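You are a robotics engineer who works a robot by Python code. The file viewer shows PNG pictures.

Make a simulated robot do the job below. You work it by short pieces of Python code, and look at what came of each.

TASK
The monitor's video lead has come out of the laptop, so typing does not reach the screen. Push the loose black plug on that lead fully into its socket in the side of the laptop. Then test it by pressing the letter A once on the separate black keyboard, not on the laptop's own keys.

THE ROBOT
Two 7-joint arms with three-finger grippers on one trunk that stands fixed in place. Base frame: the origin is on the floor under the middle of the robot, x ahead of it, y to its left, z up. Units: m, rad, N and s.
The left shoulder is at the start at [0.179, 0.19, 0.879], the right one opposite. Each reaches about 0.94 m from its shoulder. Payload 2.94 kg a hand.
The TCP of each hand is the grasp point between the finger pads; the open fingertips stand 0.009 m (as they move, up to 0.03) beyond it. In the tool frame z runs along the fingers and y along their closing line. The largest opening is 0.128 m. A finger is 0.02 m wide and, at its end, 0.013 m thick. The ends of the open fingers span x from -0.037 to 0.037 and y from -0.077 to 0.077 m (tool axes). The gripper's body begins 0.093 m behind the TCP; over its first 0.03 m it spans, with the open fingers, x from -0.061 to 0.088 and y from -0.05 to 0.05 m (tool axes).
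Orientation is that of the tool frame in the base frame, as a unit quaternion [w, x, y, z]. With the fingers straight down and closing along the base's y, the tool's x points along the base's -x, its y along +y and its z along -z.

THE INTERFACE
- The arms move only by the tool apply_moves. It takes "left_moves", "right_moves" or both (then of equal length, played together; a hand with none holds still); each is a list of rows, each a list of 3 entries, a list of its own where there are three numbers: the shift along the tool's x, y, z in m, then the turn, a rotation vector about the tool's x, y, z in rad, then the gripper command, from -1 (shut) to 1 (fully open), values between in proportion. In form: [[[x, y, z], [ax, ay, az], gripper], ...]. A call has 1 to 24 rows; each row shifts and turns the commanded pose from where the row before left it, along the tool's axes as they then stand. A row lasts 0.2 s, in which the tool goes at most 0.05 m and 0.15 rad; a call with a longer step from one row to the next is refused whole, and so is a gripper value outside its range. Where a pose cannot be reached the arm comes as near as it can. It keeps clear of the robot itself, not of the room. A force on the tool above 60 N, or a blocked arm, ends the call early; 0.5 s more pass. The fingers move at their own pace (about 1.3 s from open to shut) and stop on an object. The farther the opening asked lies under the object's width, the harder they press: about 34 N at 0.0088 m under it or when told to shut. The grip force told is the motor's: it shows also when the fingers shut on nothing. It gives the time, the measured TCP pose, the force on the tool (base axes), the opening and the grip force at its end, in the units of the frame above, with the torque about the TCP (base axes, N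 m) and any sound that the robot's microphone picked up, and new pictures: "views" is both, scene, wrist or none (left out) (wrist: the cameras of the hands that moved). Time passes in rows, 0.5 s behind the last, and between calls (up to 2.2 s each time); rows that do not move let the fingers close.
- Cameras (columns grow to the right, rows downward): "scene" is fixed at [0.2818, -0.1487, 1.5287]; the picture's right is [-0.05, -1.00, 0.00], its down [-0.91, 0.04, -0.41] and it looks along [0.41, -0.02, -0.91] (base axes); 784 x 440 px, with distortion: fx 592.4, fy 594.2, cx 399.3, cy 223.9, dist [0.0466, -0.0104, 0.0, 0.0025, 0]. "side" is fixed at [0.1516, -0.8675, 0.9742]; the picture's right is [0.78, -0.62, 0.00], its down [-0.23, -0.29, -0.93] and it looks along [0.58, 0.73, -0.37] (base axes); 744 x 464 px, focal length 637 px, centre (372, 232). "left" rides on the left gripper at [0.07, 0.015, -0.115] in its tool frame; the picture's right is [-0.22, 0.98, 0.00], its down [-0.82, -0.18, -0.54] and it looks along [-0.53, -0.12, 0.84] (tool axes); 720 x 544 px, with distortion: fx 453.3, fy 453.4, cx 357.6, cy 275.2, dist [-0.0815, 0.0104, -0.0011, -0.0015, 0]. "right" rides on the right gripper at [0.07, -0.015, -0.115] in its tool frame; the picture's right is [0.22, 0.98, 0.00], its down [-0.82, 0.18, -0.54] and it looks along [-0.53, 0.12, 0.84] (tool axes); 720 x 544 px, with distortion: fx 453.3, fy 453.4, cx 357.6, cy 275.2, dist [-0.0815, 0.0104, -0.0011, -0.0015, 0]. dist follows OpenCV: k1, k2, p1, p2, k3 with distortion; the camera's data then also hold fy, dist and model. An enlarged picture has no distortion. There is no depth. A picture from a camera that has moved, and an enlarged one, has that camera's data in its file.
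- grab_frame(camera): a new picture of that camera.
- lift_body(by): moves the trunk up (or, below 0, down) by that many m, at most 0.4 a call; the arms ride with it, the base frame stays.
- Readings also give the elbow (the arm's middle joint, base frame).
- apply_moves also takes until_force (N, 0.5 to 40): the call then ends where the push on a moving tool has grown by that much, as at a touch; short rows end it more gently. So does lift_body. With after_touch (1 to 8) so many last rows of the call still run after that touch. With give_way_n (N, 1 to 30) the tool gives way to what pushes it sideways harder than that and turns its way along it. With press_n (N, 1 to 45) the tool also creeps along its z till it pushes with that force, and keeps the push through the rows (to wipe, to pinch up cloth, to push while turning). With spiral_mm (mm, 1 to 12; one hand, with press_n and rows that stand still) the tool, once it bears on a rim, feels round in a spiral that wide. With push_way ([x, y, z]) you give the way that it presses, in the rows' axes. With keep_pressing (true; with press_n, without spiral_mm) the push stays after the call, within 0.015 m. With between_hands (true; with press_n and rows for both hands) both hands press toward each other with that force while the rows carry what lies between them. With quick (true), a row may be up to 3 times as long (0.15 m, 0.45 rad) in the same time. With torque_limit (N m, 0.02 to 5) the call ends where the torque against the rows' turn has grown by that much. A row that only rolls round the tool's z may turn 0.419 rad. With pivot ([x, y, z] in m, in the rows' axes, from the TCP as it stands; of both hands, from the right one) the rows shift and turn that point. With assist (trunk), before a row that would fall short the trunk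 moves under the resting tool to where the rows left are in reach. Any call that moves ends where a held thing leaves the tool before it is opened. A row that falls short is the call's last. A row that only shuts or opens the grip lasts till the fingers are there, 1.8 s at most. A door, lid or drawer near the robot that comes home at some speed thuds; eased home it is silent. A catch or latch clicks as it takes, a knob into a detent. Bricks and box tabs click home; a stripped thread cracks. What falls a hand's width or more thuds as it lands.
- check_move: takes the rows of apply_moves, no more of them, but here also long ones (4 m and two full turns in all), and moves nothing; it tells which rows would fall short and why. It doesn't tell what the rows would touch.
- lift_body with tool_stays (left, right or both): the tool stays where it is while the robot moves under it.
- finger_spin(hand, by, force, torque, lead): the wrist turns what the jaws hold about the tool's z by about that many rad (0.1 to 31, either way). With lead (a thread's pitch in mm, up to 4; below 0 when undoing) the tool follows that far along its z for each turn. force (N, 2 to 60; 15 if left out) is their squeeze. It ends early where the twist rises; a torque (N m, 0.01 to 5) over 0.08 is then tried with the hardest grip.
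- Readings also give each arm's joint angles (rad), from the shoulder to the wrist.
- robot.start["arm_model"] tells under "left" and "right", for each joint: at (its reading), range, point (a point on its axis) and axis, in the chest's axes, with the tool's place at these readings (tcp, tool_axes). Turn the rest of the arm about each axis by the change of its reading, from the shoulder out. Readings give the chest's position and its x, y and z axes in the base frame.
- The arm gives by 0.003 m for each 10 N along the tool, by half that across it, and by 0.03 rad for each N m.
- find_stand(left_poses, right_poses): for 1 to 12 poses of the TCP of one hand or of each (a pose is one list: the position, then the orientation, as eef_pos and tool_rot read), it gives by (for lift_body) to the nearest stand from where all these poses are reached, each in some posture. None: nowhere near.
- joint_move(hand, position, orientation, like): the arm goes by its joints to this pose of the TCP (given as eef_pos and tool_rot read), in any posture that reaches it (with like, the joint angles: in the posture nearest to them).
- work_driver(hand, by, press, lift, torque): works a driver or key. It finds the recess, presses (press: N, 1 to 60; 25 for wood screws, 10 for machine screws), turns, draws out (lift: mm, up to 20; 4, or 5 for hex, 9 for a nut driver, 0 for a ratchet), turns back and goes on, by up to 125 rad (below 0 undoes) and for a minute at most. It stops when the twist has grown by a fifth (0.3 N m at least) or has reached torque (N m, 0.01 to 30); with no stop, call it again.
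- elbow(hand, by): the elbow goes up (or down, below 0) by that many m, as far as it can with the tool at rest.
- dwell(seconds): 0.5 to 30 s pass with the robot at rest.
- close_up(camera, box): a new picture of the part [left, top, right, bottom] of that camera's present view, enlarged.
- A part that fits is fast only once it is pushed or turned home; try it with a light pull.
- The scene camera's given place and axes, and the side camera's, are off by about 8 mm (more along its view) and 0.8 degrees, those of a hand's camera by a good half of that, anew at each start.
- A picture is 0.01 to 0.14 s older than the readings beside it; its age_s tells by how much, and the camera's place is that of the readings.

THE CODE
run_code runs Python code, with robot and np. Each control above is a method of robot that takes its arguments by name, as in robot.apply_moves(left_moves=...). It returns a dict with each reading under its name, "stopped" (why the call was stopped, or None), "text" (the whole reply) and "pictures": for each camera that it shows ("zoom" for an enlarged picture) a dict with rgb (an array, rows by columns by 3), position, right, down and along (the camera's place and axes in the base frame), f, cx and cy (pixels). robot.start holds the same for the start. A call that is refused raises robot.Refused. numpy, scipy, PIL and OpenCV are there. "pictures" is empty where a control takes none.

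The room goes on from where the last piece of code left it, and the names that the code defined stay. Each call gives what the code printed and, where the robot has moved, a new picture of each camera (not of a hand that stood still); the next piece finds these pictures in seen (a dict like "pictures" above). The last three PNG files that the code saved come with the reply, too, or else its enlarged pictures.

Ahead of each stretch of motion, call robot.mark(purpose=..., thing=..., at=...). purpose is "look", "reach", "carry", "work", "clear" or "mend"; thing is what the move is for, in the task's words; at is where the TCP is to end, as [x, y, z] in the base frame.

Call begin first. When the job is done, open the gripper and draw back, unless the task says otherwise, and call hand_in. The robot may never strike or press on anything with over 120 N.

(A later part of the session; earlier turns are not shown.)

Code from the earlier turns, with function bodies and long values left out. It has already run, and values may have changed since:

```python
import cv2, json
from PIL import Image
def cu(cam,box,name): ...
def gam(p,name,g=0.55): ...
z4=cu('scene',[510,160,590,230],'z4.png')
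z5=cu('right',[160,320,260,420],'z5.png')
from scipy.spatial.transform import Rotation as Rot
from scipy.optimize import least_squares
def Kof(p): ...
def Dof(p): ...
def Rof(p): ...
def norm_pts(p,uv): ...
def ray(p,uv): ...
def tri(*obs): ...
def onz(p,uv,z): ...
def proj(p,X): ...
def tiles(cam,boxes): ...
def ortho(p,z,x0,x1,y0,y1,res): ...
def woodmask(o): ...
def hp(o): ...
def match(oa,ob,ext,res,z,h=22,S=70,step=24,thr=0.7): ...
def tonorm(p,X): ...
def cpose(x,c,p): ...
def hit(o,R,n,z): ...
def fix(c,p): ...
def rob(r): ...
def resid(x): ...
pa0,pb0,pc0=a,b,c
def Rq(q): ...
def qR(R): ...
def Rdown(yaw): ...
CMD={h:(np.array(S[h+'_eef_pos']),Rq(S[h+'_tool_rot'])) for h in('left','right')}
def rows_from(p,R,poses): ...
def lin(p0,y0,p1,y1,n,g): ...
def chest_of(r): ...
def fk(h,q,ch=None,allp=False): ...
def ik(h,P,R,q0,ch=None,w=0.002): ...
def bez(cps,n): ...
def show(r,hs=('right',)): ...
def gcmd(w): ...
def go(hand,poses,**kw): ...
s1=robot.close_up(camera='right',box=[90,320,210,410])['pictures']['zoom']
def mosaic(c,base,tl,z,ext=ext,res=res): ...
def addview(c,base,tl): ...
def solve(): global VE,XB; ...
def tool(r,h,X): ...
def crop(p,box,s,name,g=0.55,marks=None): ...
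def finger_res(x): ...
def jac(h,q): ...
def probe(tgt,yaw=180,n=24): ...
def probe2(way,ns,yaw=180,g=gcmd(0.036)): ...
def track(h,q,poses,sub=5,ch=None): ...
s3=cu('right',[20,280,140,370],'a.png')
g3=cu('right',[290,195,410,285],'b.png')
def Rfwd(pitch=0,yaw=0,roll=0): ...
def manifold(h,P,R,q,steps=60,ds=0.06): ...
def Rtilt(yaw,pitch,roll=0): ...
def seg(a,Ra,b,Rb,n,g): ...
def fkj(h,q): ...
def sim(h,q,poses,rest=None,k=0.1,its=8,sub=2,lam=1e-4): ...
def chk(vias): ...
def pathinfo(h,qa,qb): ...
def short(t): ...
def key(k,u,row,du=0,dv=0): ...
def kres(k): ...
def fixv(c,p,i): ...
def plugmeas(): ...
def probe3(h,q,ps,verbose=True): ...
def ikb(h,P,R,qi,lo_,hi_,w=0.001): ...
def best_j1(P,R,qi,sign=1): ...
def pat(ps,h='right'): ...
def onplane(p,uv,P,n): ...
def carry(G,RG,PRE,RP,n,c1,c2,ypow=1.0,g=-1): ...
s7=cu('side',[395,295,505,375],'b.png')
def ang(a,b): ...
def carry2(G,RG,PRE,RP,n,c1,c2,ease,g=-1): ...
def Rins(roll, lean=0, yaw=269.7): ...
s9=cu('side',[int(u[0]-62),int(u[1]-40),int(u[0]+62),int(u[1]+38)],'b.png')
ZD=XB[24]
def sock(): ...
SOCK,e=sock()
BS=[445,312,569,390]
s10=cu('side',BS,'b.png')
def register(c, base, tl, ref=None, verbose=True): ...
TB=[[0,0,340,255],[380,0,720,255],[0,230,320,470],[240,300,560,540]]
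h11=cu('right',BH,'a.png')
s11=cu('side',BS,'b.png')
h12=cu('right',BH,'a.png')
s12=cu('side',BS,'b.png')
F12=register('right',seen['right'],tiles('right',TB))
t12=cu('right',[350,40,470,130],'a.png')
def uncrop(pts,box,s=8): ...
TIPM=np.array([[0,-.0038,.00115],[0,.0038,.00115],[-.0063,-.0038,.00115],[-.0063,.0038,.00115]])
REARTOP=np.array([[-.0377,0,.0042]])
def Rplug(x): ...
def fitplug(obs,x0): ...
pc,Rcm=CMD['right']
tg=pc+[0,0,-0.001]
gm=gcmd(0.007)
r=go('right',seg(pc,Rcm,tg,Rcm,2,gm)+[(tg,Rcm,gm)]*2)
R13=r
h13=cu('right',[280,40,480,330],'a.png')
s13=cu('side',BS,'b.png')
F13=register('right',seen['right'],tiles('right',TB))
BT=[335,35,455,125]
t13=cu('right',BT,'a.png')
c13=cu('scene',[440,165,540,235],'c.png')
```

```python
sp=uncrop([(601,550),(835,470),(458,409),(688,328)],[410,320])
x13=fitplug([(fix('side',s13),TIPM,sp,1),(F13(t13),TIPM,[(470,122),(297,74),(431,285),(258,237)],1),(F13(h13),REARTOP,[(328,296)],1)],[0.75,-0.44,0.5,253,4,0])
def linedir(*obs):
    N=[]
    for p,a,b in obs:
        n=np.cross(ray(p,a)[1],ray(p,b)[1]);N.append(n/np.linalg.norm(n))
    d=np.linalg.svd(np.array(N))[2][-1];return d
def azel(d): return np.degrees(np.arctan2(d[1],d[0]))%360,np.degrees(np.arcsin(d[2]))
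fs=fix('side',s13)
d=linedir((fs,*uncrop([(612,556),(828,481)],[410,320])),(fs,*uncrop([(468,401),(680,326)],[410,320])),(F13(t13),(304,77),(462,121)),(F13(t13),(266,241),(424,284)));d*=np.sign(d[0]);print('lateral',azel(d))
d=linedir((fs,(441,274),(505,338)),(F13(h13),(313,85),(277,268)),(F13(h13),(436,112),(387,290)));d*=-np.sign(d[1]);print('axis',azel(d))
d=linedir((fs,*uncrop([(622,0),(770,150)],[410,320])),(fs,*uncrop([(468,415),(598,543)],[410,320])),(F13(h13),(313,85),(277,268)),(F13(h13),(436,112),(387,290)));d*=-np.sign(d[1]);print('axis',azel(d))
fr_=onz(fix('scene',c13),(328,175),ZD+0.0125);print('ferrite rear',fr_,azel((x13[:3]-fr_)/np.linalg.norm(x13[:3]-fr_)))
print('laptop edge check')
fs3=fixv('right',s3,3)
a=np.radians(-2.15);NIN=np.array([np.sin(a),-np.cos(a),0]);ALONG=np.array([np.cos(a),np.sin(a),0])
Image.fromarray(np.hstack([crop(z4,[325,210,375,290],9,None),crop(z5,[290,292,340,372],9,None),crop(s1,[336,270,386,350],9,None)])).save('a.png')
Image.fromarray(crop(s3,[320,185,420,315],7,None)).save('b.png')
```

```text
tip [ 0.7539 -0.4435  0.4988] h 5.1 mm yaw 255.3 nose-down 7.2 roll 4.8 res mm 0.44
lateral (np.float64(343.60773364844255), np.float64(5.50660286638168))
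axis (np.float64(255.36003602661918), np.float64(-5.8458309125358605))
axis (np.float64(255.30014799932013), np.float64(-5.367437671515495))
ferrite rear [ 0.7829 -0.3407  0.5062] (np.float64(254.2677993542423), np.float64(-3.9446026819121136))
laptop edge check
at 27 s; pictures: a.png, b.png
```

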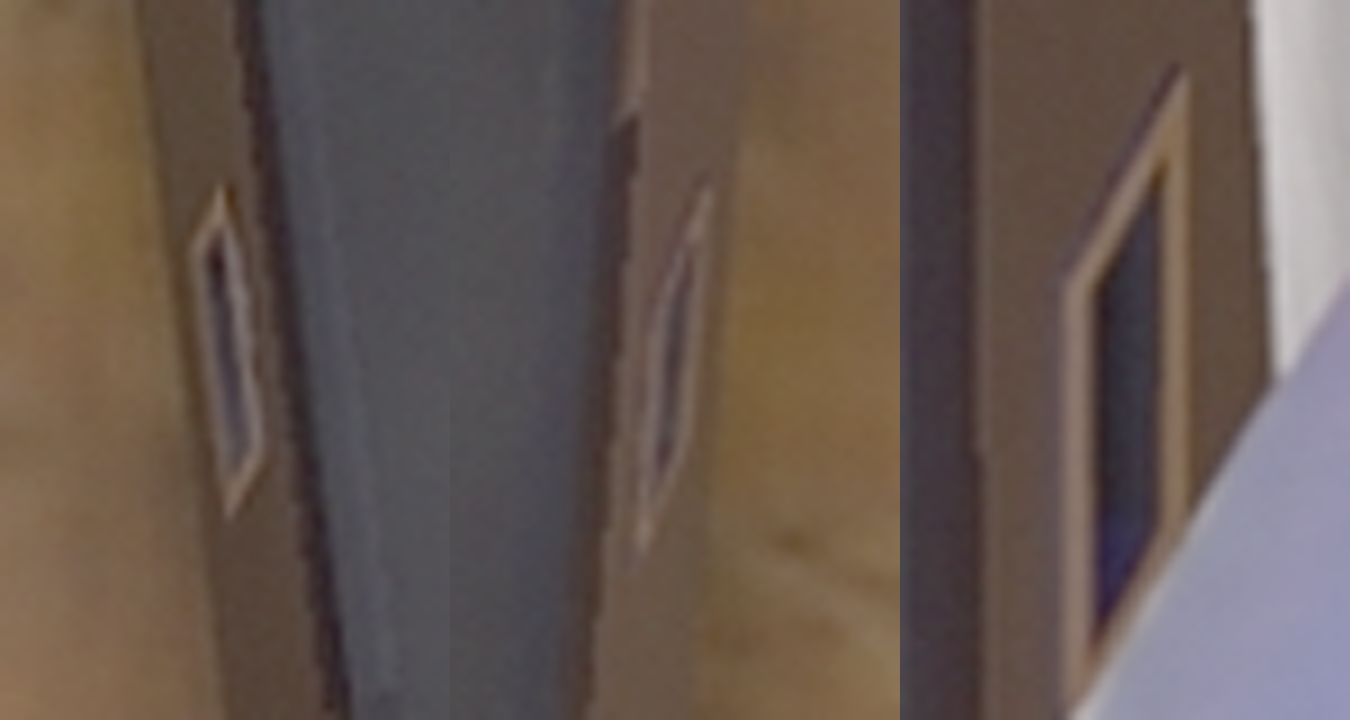

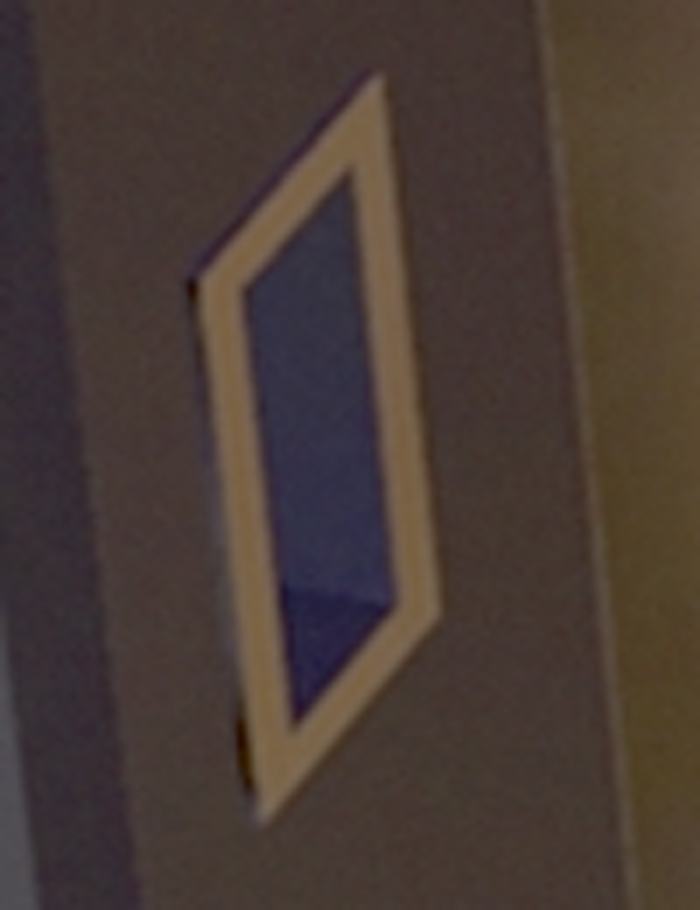

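```python
SO=[(fix('scene',z4),uncrop([(230,520),(264,440),(222,185),(192,245)],[325,210],9),None),
(fixv('right',z5,0),uncrop([(712-450,185),(655-450,310),(636-450,562),(690-450,450)],[290,292],9),None),
(fixv('right',s1,2),uncrop([(1188-900,72),(1068-900,280)],[336,270],9),None),
(fixv('right',s3,3),uncrop([(381,72),(199,285),(263,822),(443,612)],[320,185],7),uncrop([(352,172),(244,293),(292,730),(399,605)],[320,185],7))]
SG4=np.array([[-1,-1],[-1,1],[1,1],[1,-1]])
def srect(c,w,h): return c+SG4[:,:1]*w*ALONG+SG4[:,1:]*h*np.array([0,0,1.])
def f(x):
    out=[]
    for p,o,i in SO:
        k=np.linalg.norm(x[:3]-p['position'])/p['f']*1000
        out.append(((proj(p,srect(x[:3],x[3],x[4]))[:len(o)]-o)*k).ravel())
        if i: out.append(((proj(p,srect(x[:3],x[5],x[6]))-i)*k).ravel())
    return np.concatenate(out)
s=least_squares(f,np.r_[SOCK,.005,.0025,.004,.0015],x_scale=.001);SOCK=s.x[:3];print(s.x*1000,SOCK[2]-ZD,s.fun.round(2))
# tip thickness
X=x13[:3]+Rplug(x13)@TIPM[0];u=proj(fs,[X,X-Rplug(x13)[:,2]*0.001]);print('thick',(618-546)/8/(u[1,1]-u[0,1]))
xp=x13.copy();xp[3:]=[254.9,5.2,4.9]
Rh=Rq(R13['right_tool_rot']);ph=np.array(R13['right_eef_pos'])
pc,Rcm=CMD['right'];print('cmd-read',pc-ph)
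TIP_T=Rh.T@(xp[:3]-ph);RP_T=Rh.T@Rplug(xp);print(TIP_T)
def handpose(gap,roll,down=1.0,dx=0,dz=0):
    Rp=Rplug([0,0,0,267.85,down,roll]);R=Rp@RP_T.T
    return SOCK-NIN*gap+ALONG*dx+[0,0,dz]-R@TIP_T,R
for roll in (0,1,2,3,4):
    a,Ra=handpose(0.014,roll);b,_=handpose(-0.010,roll)
    print(roll,a,(a-0.238*Ra[:,2]),*pat(seg(pc,Rcm,a,Ra,4,gm)+seg(a,Ra,b,Ra,4,gm)+seg(b,Ra,b+[0.016,0,0],Ra,4,gm)))
```

```text
[ 762.2044 -459.6932  505.416     5.0923    2.3746    4.167     1.4471] 0.011747999530958009 [-0.27 -0.25 -0.37  0.38 -0.15 -0.26 -0.18 -0.16 -0.1  -0.25  0.06 -0.11  0.    0.1  -0.08 -0.45  0.02  0.07  0.06  0.24 -0.14  0.16 -0.01 -0.01
 -0.02 -0.08 -0.19 -0.03 -0.13 -0.04 -0.09  0.01 -0.03 -0.01 -0.09 -0.03]
thick 2.6255833337127235
cmd-read [ 0.0007  0.     -0.0031]
[ 0.0481 -0.0022  0.0247]
0 [ 0.7583 -0.3958  0.526 ] [ 0.7239 -0.3778  0.7608] xxxx....xxxx (row 1: the arm would meet the robot's body; short by 0.002 m and 0.07 rad; the last pose is in reach with the trunk moved by 0.1 
1 [ 0.758  -0.3958  0.5259] [ 0.7195 -0.3777  0.7601] xxxx....xxxx (row 1: the arm would meet the robot's body; short by 0.002 m and 0.07 rad; the last pose is in reach with the trunk moved by 0.1 
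2 [ 0.7576 -0.3958  0.5258] [ 0.7151 -0.3775  0.7592] xxxx....xxxx (row 1: the arm would meet the robot's body; short by 0.002 m and 0.052 rad; the last pose is in reach with the trunk moved by 0.1
3 [ 0.7573 -0.3958  0.5257] [ 0.7107 -0.3773  0.7583] ........xxxx (row 9: the arm would meet the robot's body; short by 0.003 m and 0.0 rad; the last pose is in reach with the trunk moved by 0.1 m
4 [ 0.757  -0.3958  0.5255] [ 0.7063 -0.3771  0.7573] ........xxxx (row 9: the arm would meet the robot's body; short by 0.004 m and 0.0 rad; the last pose is in reach with the trunk moved by 0.1 m
at 27 s; pictures: scene, side
```

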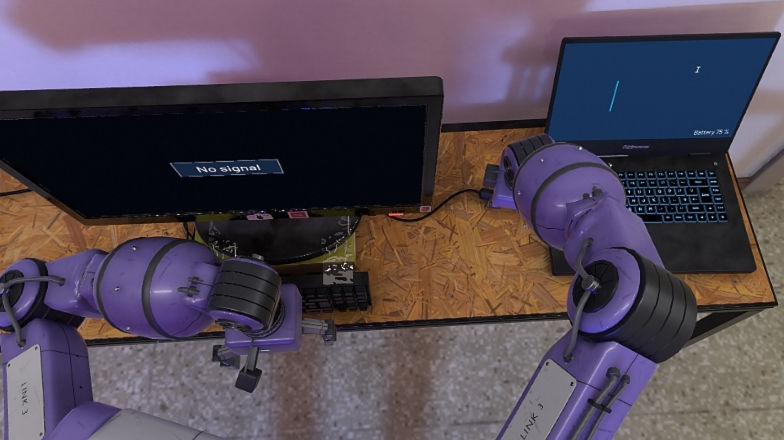

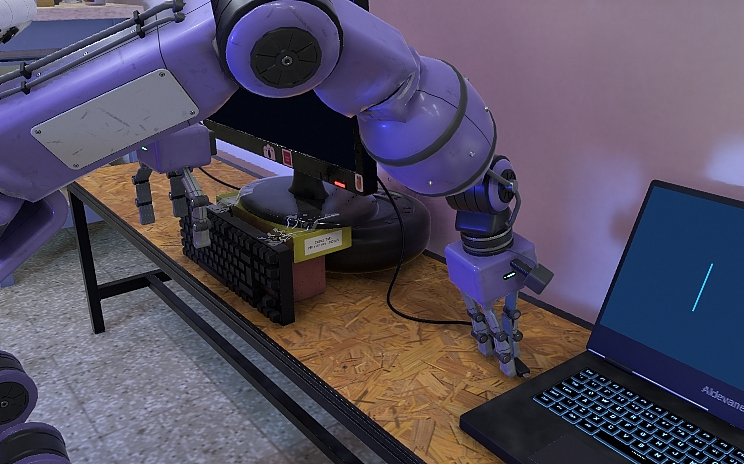

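```python
CH=chest_of(R13);q13=np.array(R13['right_joint angles']);off=fk('right',q13)[0]-pc
for roll in (0,1,2,2.5):
  for down in (1,2.5):
    a,Ra=handpose(0.012,roll,down);b,_=handpose(-0.008,roll,down);c_,_=handpose(0.004,roll,down)
    print(roll,down,'j1max',best_j1(a+off,Ra,q13)[0].round(3),best_j1(b+off,Ra,q13)[0].round(3),
      pat(seg(pc,Rcm,a,Ra,2,gm)+[(a,Ra,gm)]*6)[0],pat(seg(pc,Rcm,a,Ra,8,gm)+seg(a,Ra,b,Ra,8,gm))[0],pat(seg(pc,Rcm,a,Ra,2,gm)+seg(a,Ra,b,Ra,8,gm))[0],pat(seg(pc,Rcm,c_,Ra,3,gm)+seg(c_,Ra,b,Ra,3,gm))[0])
```

```text
0 1 j1max -0.199 -0.194 xx...... ................ xx........ xxx...
0 2.5 j1max -0.192 -0.19 xx...... ................ xx........ xxx...
1 1 j1max -0.18 -0.176 xx...... ................ xx........ xxx...
1 2.5 j1max -0.174 -0.171 xx...... ................ xx........ xxx...
2 1 j1max -0.163 -0.16 xx...... ................ xx........ x.x...
2 2.5 j1max -0.156 -0.154 ........ ................ .......... ......
2.5 1 j1max -0.155 -0.15 ........ ................ .......... ......
2.5 2.5 j1max -0.148 -0.146 ........ ................ .......... ......
at 27 s; pictures: scene, side
```

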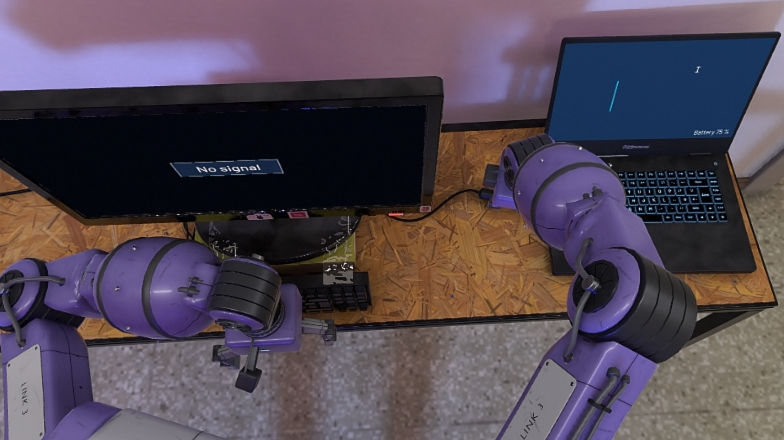

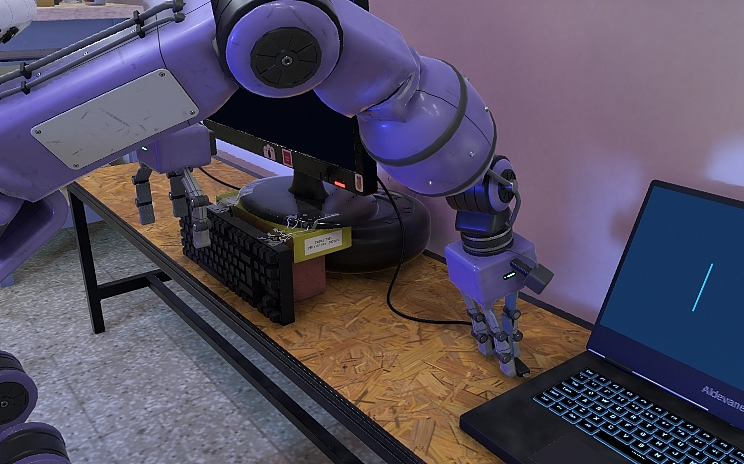

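```python
Image.fromarray(crop(pa0,[80,315,210,405],8,None)).save('a.png')
Image.fromarray(crop(s9,[420,255,550,345],8,None)).save('b.png')
Image.fromarray(crop(s10,[410,300,540,390],8,None)).save('c.png')
```

```text
at 27 s; pictures: a.png, b.png, c.png
```

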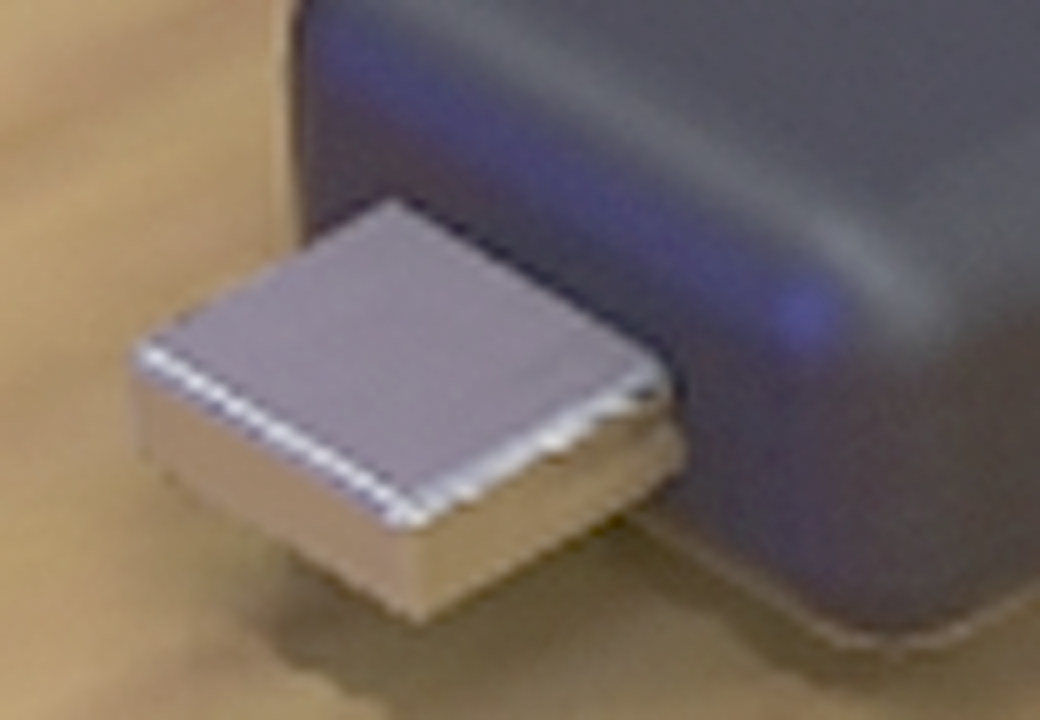

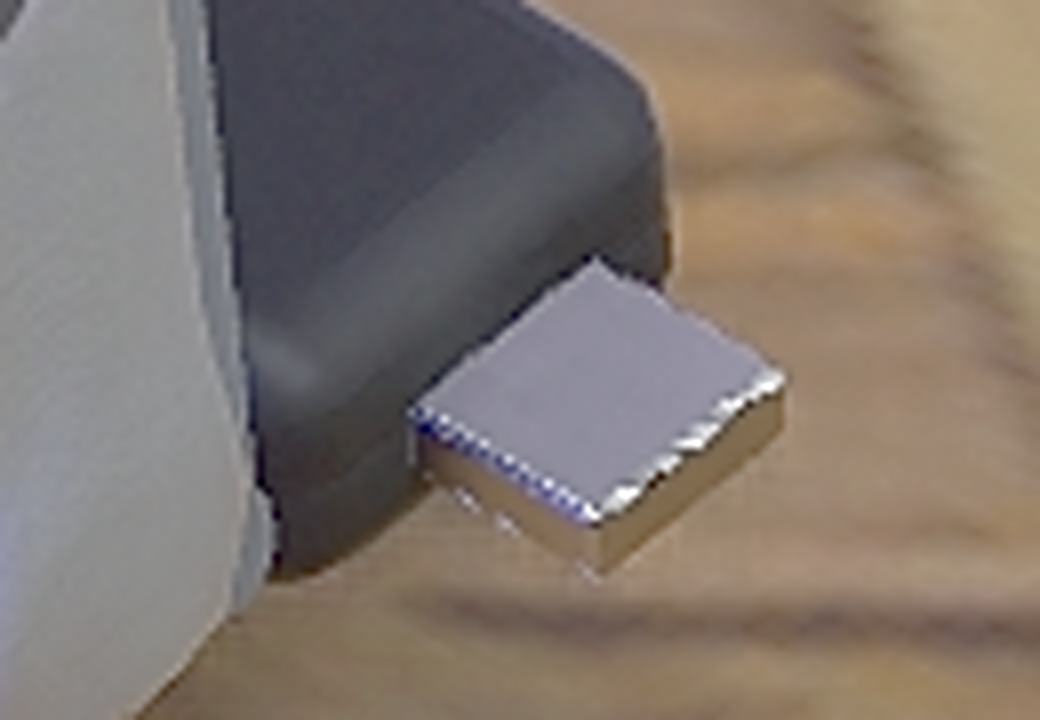

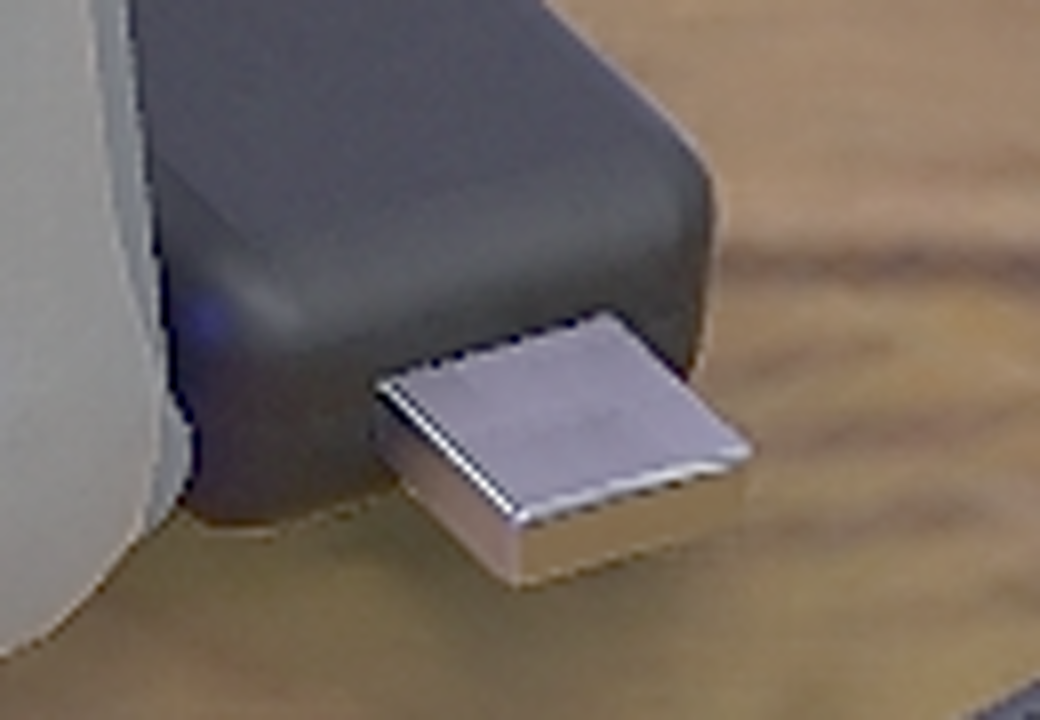

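```python
from scipy.ndimage import map_coordinates, gaussian_filter
from scipy.optimize import brentq
def edgefit(p,a,b,w=3.0,trim=0.12,pol=None):
    G_=gaussian_filter(p['rgb'].astype(float).mean(2),0.7);a=np.array(a,float);b=np.array(b,float);d=(b-a)/np.linalg.norm(b-a);n=np.array([-d[1],d[0]])
    ts=np.linspace(trim,1-trim,40);ss=np.linspace(-w,w,61);P=a+ts[:,None,None]*(b-a)+ss[None,:,None]*n
    V=map_coordinates(G_,[P[...,1],P[...,0]],order=3);D=np.gradient(V,axis=1);D*=pol or np.sign(D.sum())
    Wt=np.clip(D-0.4*D.max(1,keepdims=True),0,None);o=(Wt*ss).sum(1)/Wt.sum(1);c=np.polyfit(ts,o,1)
    return a+n*c[1],b+n*(c[0]+c[1])
def rollfrom(p,a,b,yaw,down):
    a,b=edgefit(p,a,b);n=np.cross(ray(p,a)[1],ray(p,b)[1])
    return round(brentq(lambda r:n@Rplug([0,0,0,yaw,down,r])[:,1],-30,30),2)
print('rest',rollfrom(fix('side',pa0),*uncrop([(395,198),(668,362)],[80,315]),179.9,4.5),rollfrom(fix('side',s7),(163,359),(184,371),179.9,4.5))
print('R9 (hand 13.2)',rollfrom(fix('side',s9),*uncrop([(410,408),(595,258)],[420,255]),267.7,1.5))
print('R10',rollfrom(fix('side',s10),*uncrop([(378,380),(610,310)],[410,300]),254.3,3))
print('R11',rollfrom(fix('side',s11),*uncrop([(328,388),(588,373)],[400,300]),239.7,2))
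print('R12',rollfrom(fix('side',s12),*uncrop([(390,415),(650,368)],[400,320]),246.2,4.5))
print('R13',rollfrom(fix('side',s13),*uncrop([(458,405),(688,326)],[410,320]),254.9,5))
for bx in ([480,345,560,395],[470,340,570,402],[495,355,545,386]):
    p=fix('side',robot.close_up(camera='side',box=bx)['pictures']['zoom'])
    uv=[proj(p,sum(ray(fix('side',s13),u)))[0] for u in uncrop([(458,405),(688,326)],[410,320])]
    print('  again',rollfrom(p,*uv,254.9,5))
gam(p,'a.png')
```

```text
rest 2.29 -0.64
R9 (hand 13.2) 16.04
R10 1.4
R11 -2.54
R12 1.8
R13 3.49
  again 2.97
  again 2.99
  again 3.58
at 27 s; pictures: a.png
```

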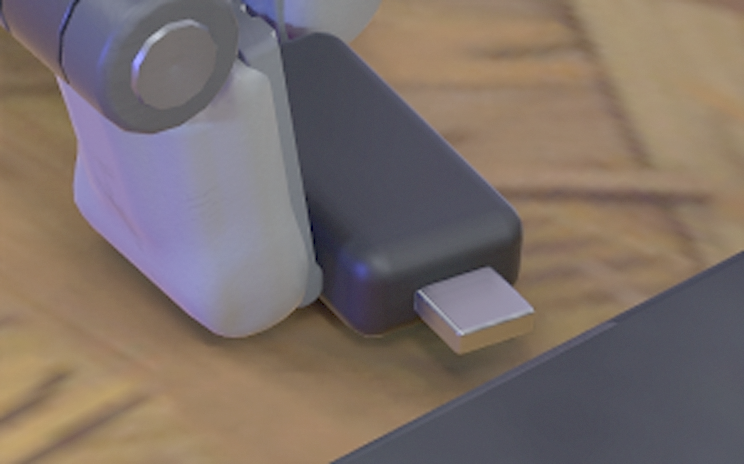

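```python
xp[3:]=[254.9,5.0,3.3];RP_T=Rh.T@Rplug(xp)
a,Ra=handpose(0.0065,1.5,1.2);a=a+[0,0,-0.002]
pts=bez([pc,pc+[0,0,0.008],a],5);rv=Rot.from_matrix(Ra@Rcm.T).as_rotvec()
ps=[(p,Rot.from_rotvec(rv*(k+1)/5).as_matrix()@Rcm,gm) for k,p in enumerate(pts)]
s_=pat(ps);print(s_,a,best_j1(a+off,Ra,q13));assert 'x' not in s_[0]
robot.mark(purpose='carry',thing='loose black plug',at=a.tolist())
r=go('right',ps);show(r);R14=r
F14=register('right',seen['right'],tiles('right',TB))
t14=cu('right',[335,0,475,105],'a.png');gam(t14,'a.png')
h14=robot.close_up(camera='right',box=[280,40,480,330])['pictures']['zoom']
BS2=[495,340,575,390]
s14=cu('side',BS2,'b.png');gam(s14,'b.png')
```

```text
('.....', '') [ 0.757  -0.4034  0.524 ] [-0.147   2.5656  0.2625  1.385   2.3415 -0.7135 -1.3582]
stopped: None t 28.2
right pos [0.7576, -0.4021, 0.526] rot [0.048, -0.694, 0.712, -0.096] F [1.1, -0.4, -0.1] T [-0.02, -0.01, -0.02] open 0.0144 gf 20.6 
 q [-0.157, 2.546, 0.291, 1.391, 2.295, -0.717, -1.33] elbow [0.4313, -0.3996, 0.946]
reg 423 [-0.0005 -0.0002 -0.0003  0.0017 -0.0008 -0.0006] 0.4491210543114221
at 28 s; pictures: scene, right, side, a.png, b.png
```

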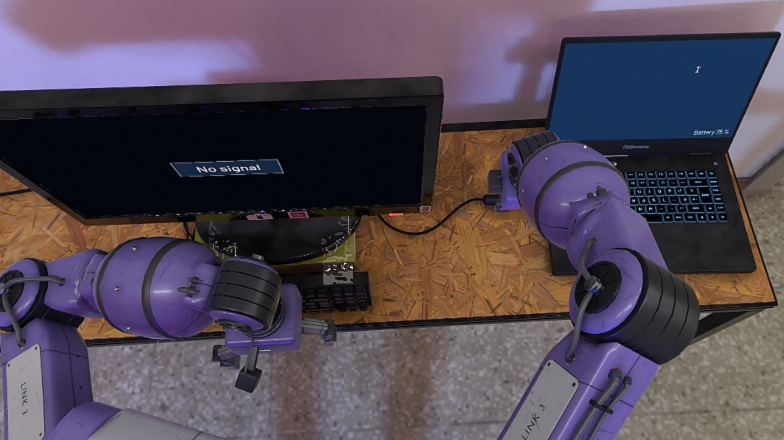

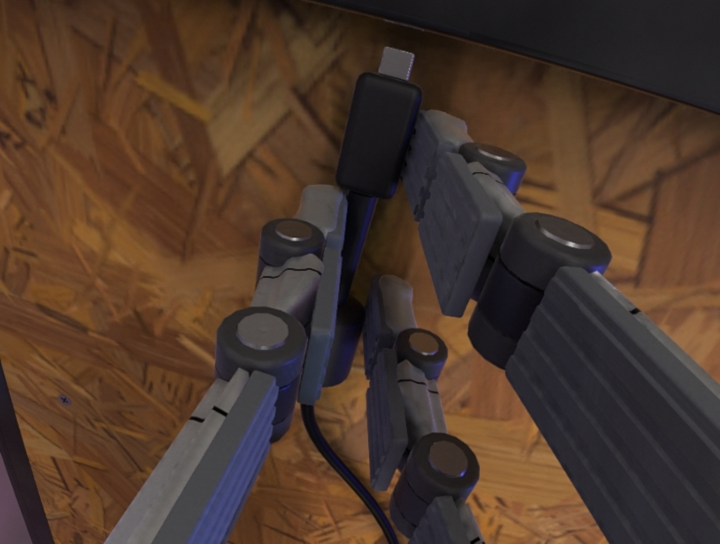

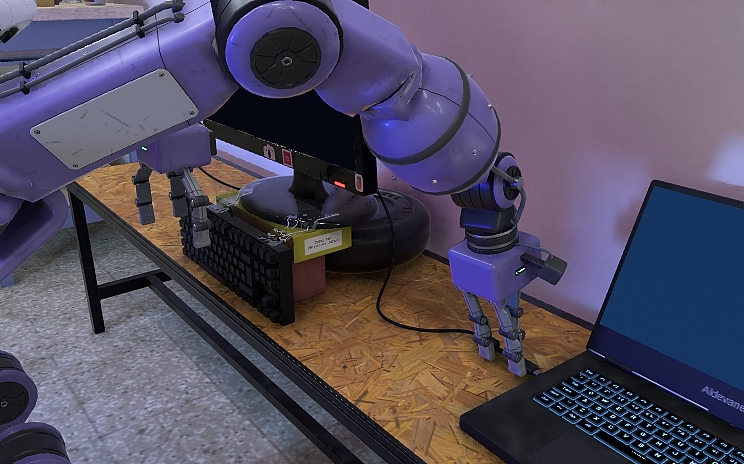

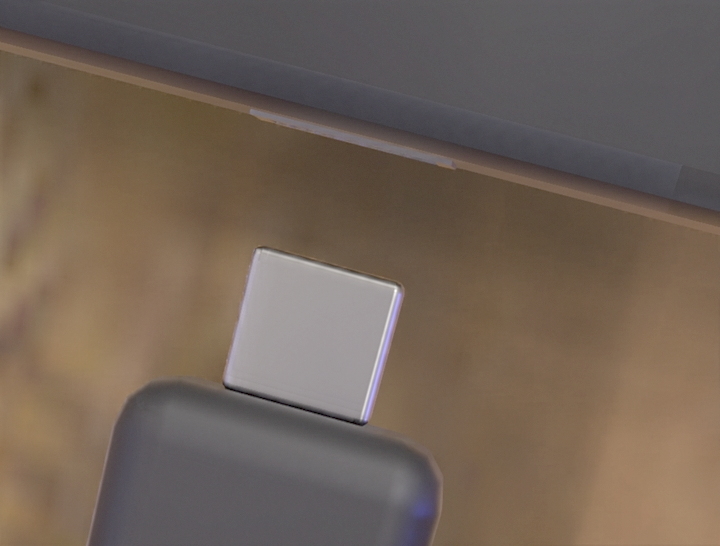

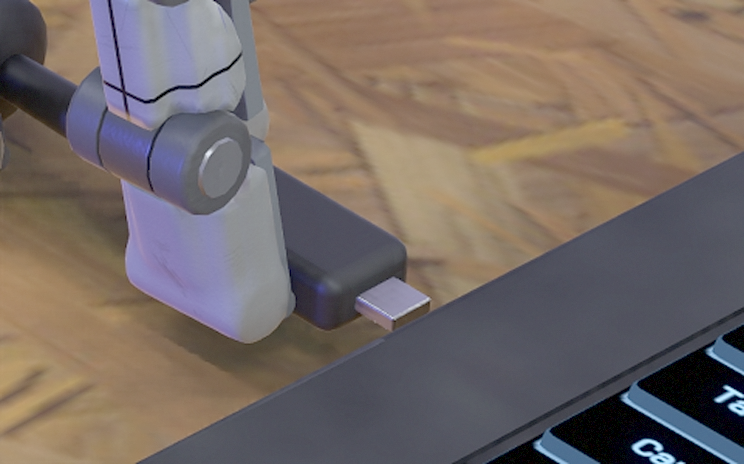

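```python
ft,fs=F14(t14),fix('side',s14)
x14=fitplug([(fs,TIPM,[(393,319),(430.5,299),(356.5,297),(393,277)],1),(ft,TIPM,[(402,289),(257,247),(367,425),(223,386)],1),(F14(h14),REARTOP,[(328,296)],1)],[0.76,-0.45,0.505,268,1,0])
d=x14[:3]-SOCK;print('along %.2f gap %.2f up %.2f'%(d@ALONG*1000,-d@NIN*1000,d[2]*1000))
print('roll',rollfrom(fs,(356.5,296.5),(393,276.5),x14[3]-0.4,1.2))
print('rim pred',proj(ft,srect(SOCK,.0051,.0024)))
print('edge dirs',azel(onz(ft,(0,50),ZD+.005)-onz(ft,(720,233),ZD+.005)),azel(onz(ft,(262,247),ZD+.013)-onz(ft,(398,283),ZD+.013)),azel(onz(ft,(230,389),ZD+.013)-onz(ft,(362,425),ZD+.013)))
# bevel step on the laptop's top edge, seen by several cameras
print('step',tri((ft,(681,165)),(fs,(386,337))),tri((ft,(672,198)),(fixv('right',s3,3),(321,158))),tri((ft,(681,165)),(fixv('right',s3,3),(308,161))),tri((fs,(386,337)),(fixv('right',s3,3),(308,161))))
Image.fromarray(crop(ft,[220,80,480,200],5,None,marks=proj(ft,srect(SOCK,.0051,.0024)))).save('a.png')
Image.fromarray(crop(fs,[330,260,460,350],8,None,marks=proj(fs,x14[:3]+TIPM@Rplug(x14).T))).save('b.png')
```

```text
tip [ 0.7622 -0.4537  0.5055] h 11.8 mm yaw 268.1 nose-down 3.5 roll 2.7 res mm 0.46
along -0.21 gap 5.97 up 0.05
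roll 1.48
rim pred [[455.5279 167.0874]
 [450.6178 162.8522]
 [252.1066 111.9557]
 [264.3872 118.0644]]
edge dirs (np.float64(357.95585184793185), np.float64(0.0)) (np.float64(357.6353566438701), np.float64(0.0)) (np.float64(357.448675679251), np.float64(0.0))
step (array([ 0.7463, -0.4613,  0.5127]), [0.0001, 0.0001]) (array([ 0.7464, -0.4596,  0.5104]), [0.0003, 0.0003]) (array([ 0.7465, -0.4608,  0.5108]), [0.0005, 0.0005]) (array([ 0.7471, -0.4604,  0.5113]), [0.0006, 0.0006])
at 28 s; pictures: a.png, b.png
```

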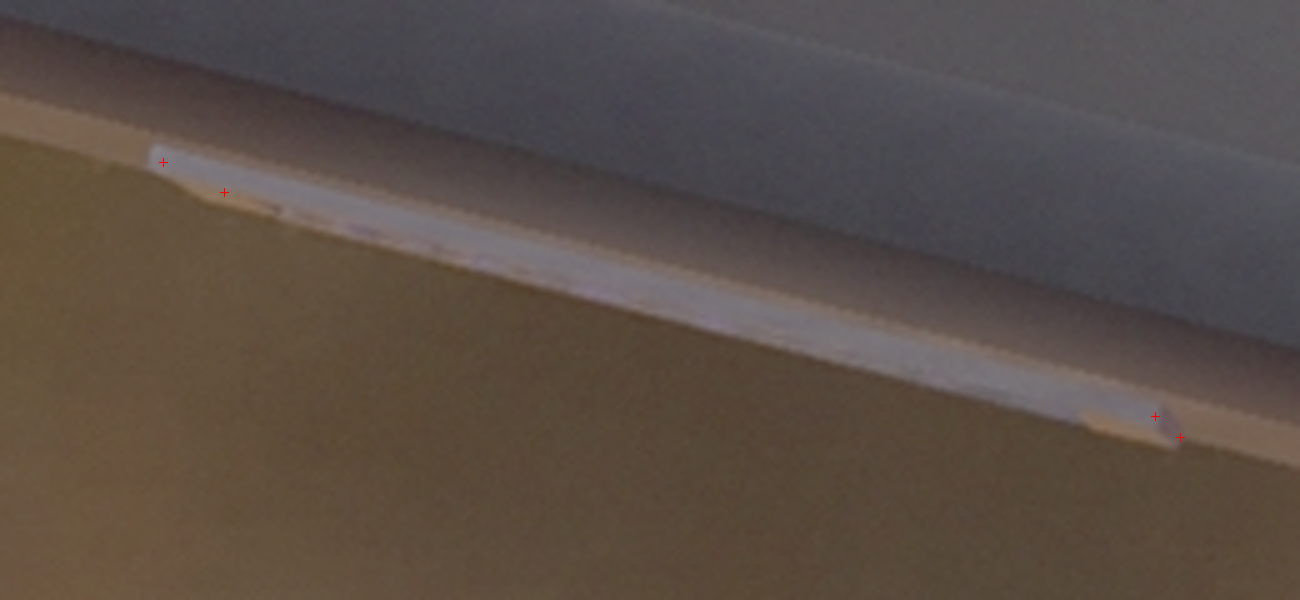

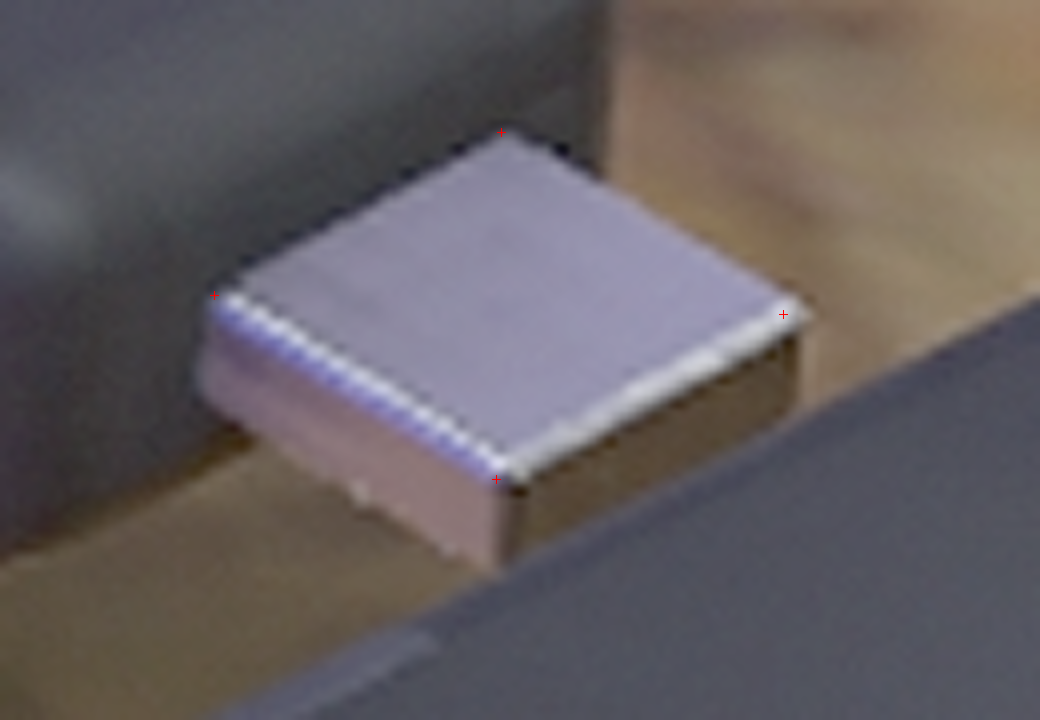

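```python
pc,Rcm=CMD['right'];tg=pc+NIN*0.0105+ALONG*0.0003
ps=[(pc+NIN*0.003+ALONG*0.0003,Rcm,gm)]+seg(pc+NIN*0.003+ALONG*0.0003,Rcm,tg,Rcm,8,gm)
robot.mark(purpose='work',thing='loose black plug',at=(pc+NIN*0.0125).tolist())
r=go('right',ps,until_force=5);print(r['text']);R15=r
t15=cu('right',[335,0,475,105],'a.png');gam(t15,'a.png')
s15=cu('side',BS2,'b.png');gam(s15,'b.png')
```

```text
clock: 30.5
left_eef_pos: [0.4882, 0.0082, 0.6325]
left_tool_rot: [0.0, 0.0, 1.0, 0.0]
left_wrist_force: [0.4, 0.1, -0.7]
left_torque: [0.0, 0.01, 0.0]
left_opening: 0.1279
left_gripper_force: 0.0
left_joint angles: [2.053, 0.888, -0.831, 2.29, 1.667, -1.963, 1.836]
left_elbow: [0.5411, 0.3121, 0.7397]
right_eef_pos: [0.7576, -0.4084, 0.5262]
right_tool_rot: [0.05, -0.694, 0.712, -0.094]
right_wrist_force: [1.2, 0.3, -0.3]
right_torque: [-0.03, 0.03, 0.0]
right_opening: 0.0144
right_gripper_force: 19.8
right_joint angles: [-0.159, 2.546, 0.279, 1.374, 2.332, -0.717, -1.37]
right_elbow: [0.4303, -0.3983, 0.949]
right joints allow a turn about the tool's z of: [4.363, 0.0]
trunk travel left (down, up): [-0.002, 0.545]
chest position: [0.1515, 0.0002, 0.8052]
chest axes: [[0.6744, 0.0, -0.7383], [0.0, 1.0, 0.0], [0.7383, 0.0, 0.6744]]
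stopped in row 9 (right hand): the force on the tool changed by as much as was asked; the commanded pose now lies on the row's line, as far along as the tool got
at 30 s; pictures: scene, right, side, a.png, b.png
```

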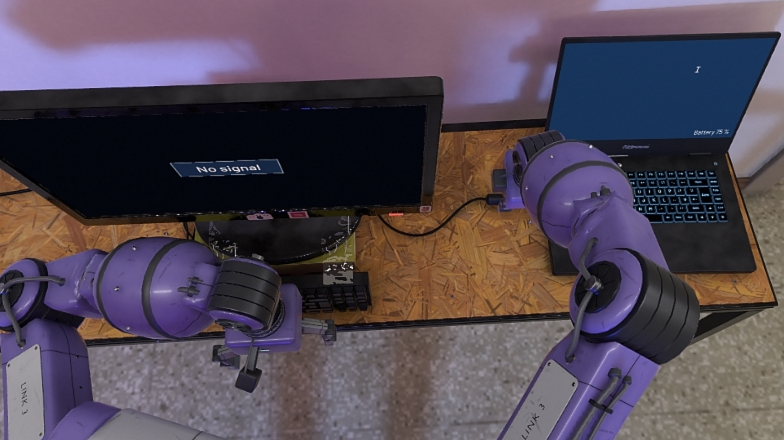

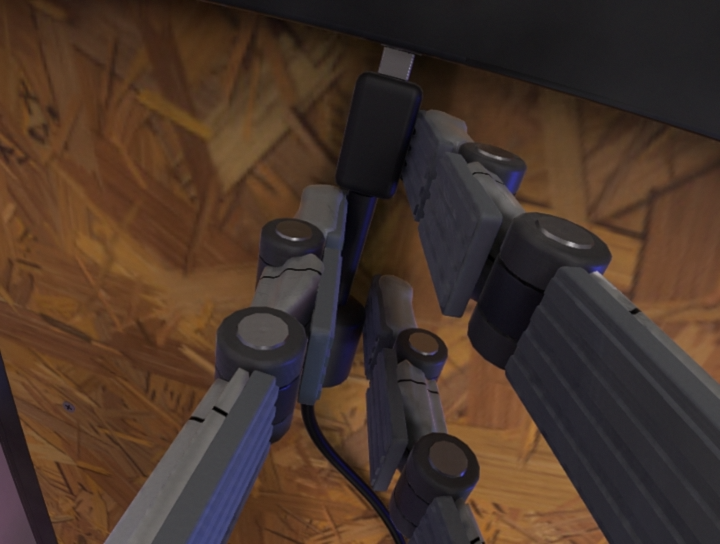

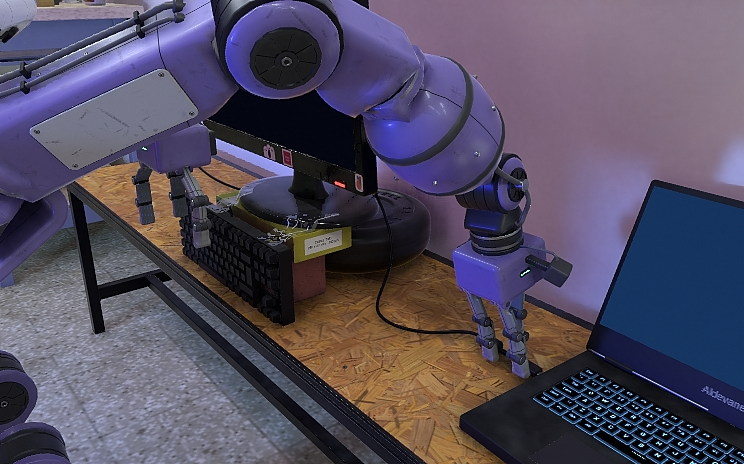

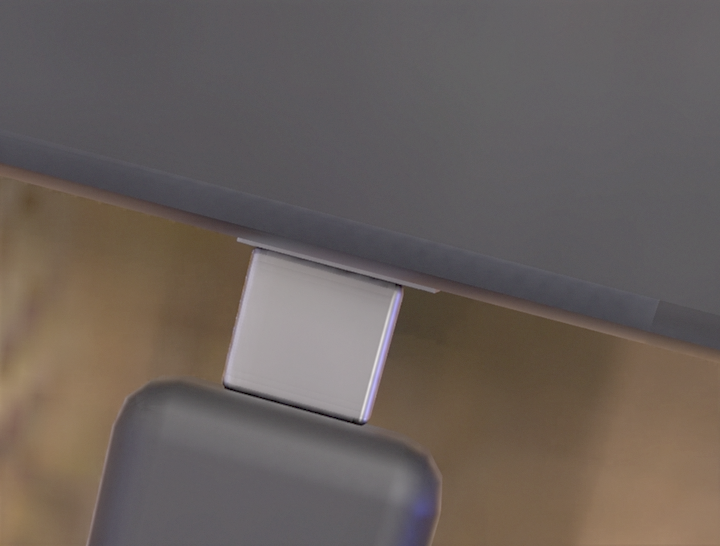

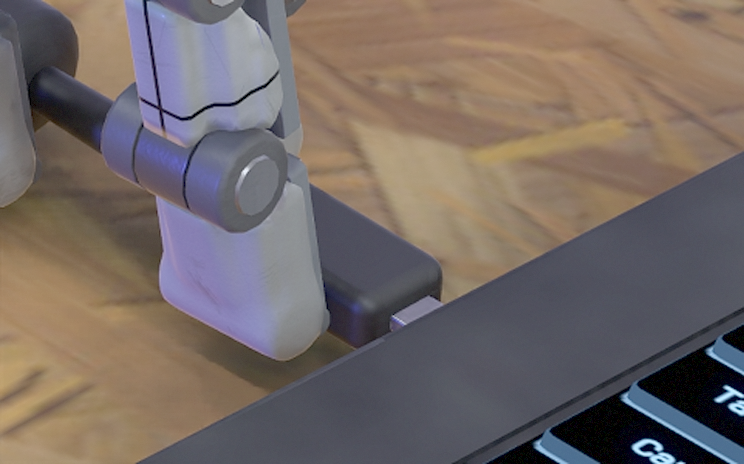

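```python
F15=register('right',seen['right'],tiles('right',TB));ft,fs=F15(t15),fix('side',s15)
print('rim pred',proj(ft,srect(SOCK,.0051,.0024)))
x15=fitplug([(fs,TIPM[2:],[(391.5,315.5),(429,295.5)],1),(ft,TIPM,[(402,289),(257,247),(367,425),(223,386)],1),(F15(dict(h14,position=t15['position'],right=t15['right'],down=t15['down'],along=t15['along'])),REARTOP,[(328,296)],1)],[0.76,-0.45,0.505,268,1,0])
def rel(X): 
    d=X-SOCK;return 'along %.2f gap %.2f up %.2f'%(d@ALONG*1000,-d@NIN*1000,d[2]*1000)
print(rel(x15[:3]))
c14=F14(t14);tipc=Rof(c14).T@(x14[:3]-c14['position']);print('by hand cam',rel(ft['position']+Rof(ft)@tipc))
tt=tool(R14,'right',x14[:3]);print('by reading',rel(R15['right_eef_pos']+Rq(R15['right_tool_rot'])@tt))
def shift(pa,pb,box):
    A=pa['rgb'].astype(np.float32).mean(2);B=pb['rgb'].astype(np.float32).mean(2)
    r=cv2.matchTemplate(B,A[box[1]:box[3],box[0]:box[2]],cv2.TM_CCOEFF_NORMED);a,b=np.unravel_index(r.argmax(),r.shape)
    da=0.5*(r[a-1,b]-r[a+1,b])/(r[a-1,b]-2*r[a,b]+r[a+1,b]);db=0.5*(r[a,b-1]-r[a,b+1])/(r[a,b-1]-2*r[a,b]+r[a,b+1])
    return np.array([b+db-box[0],a+da-box[1]])
print('side shift',shift(s14,s15,[300,245,400,305]),'per mm in/along/up',[proj(fs,x14[:3]+v*0.001)[0]-proj(fs,x14[:3])[0] for v in (NIN,ALONG,np.array([0,0,1.]))])
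Image.fromarray(crop(ft,[210,210,470,330],5,None,marks=proj(ft,srect(SOCK,.0051,.0024)))).save('a.png')
```

```text
reg 350 [ 0.0011 -0.001  -0.0008  0.0023 -0.0003  0.0009] 0.4732795689954224
rim pred [[440.6411 288.8328]
 [435.1363 290.1618]
 [240.4576 239.5369]
 [253.0267 240.0594]]
tip [ 0.7629 -0.4592  0.5049] h 11.2 mm yaw 267.9 nose-down 4.7 roll 3.5 res mm 0.34
along 0.64 gap 0.48 up -0.54
by hand cam along 0.69 gap 0.42 up -0.50
by reading along 0.06 gap -0.21 up -0.04
side shift [34.1311 18.7259] per mm in/along/up [array([5.6471, 3.2989]), array([ 4.7022, -2.4201]), array([ 0.6975, -6.0661])]
at 30 s; pictures: a.png
```

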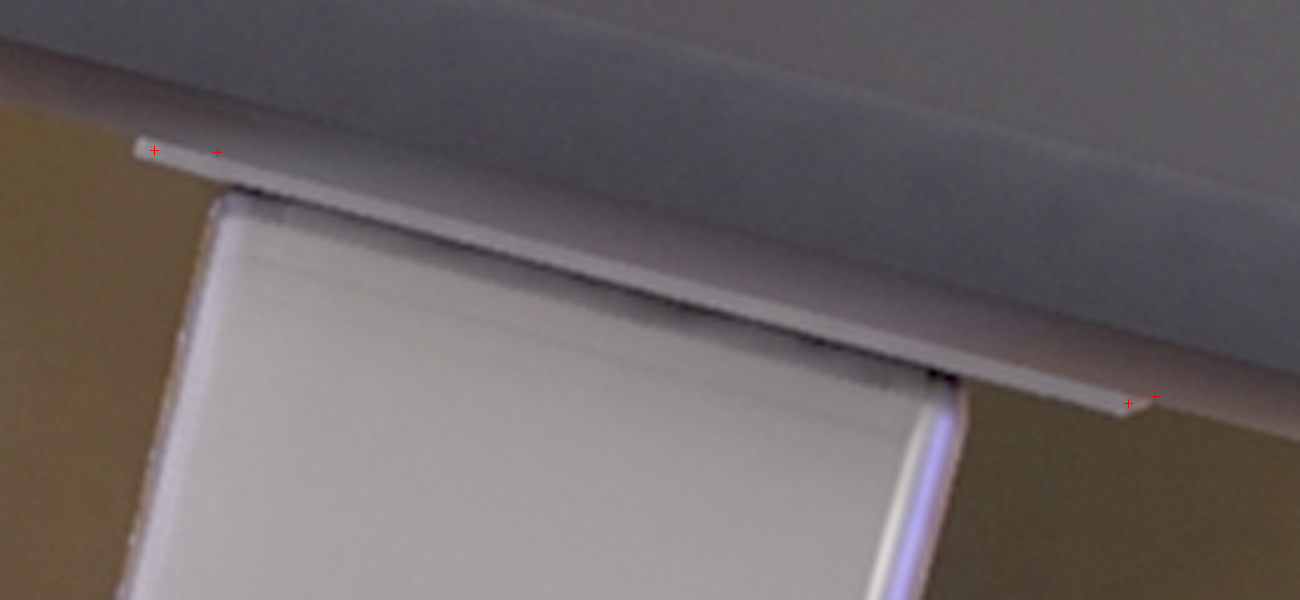

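```python
pc=CMD['right'][0];Rcm=Ra;CMD['right']=(pc,Rcm)
p1=pc-ALONG*0.0006+[0,0,0.0004]
ps=[(p1,Rcm,gm)]+seg(p1,Rcm,p1+NIN*0.006,Rcm,7,gm)
robot.mark(purpose='work',thing='loose black plug',at=(p1+NIN*0.0065).tolist())
r=go('right',ps,until_force=6);print(r['text'][r['text'].find('right_eef'):]);R16=r
t16=cu('right',[335,0,475,105],'a.png');gam(t16,'a.png')
s16=cu('side',BS2,'b.png');gam(s16,'b.png');print(shift(s15,s16,[335,262,435,320]))
```

```text
right_eef_pos: [0.7575, -0.4084, 0.5262]
right_tool_rot: [0.05, -0.694, 0.712, -0.094]
right_wrist_force: [-1.6, -0.2, -0.1]
right_torque: [0.03, 0.02, -0.03]
right_opening: 0.0144
right_gripper_force: 19.5
right_joint angles: [-0.161, 2.545, 0.283, 1.374, 2.33, -0.721, -1.37]
right_elbow: [0.4303, -0.3986, 0.9443]
right joints allow a turn about the tool's z of: [4.363, 0.0]
trunk travel left (down, up): [-0.002, 0.545]
chest position: [0.1515, 0.0002, 0.8052]
chest axes: [[0.6744, 0.0, -0.7383], [0.0, 1.0, 0.0], [0.7383, 0.0, 0.6744]]
stopped in row 6 (right hand): the force on the tool changed by as much as was asked; the commanded pose now lies on the row's line, as far along as the tool got
[-0.1105  0.0491]
at 32 s; pictures: scene, side, a.png, b.png
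```

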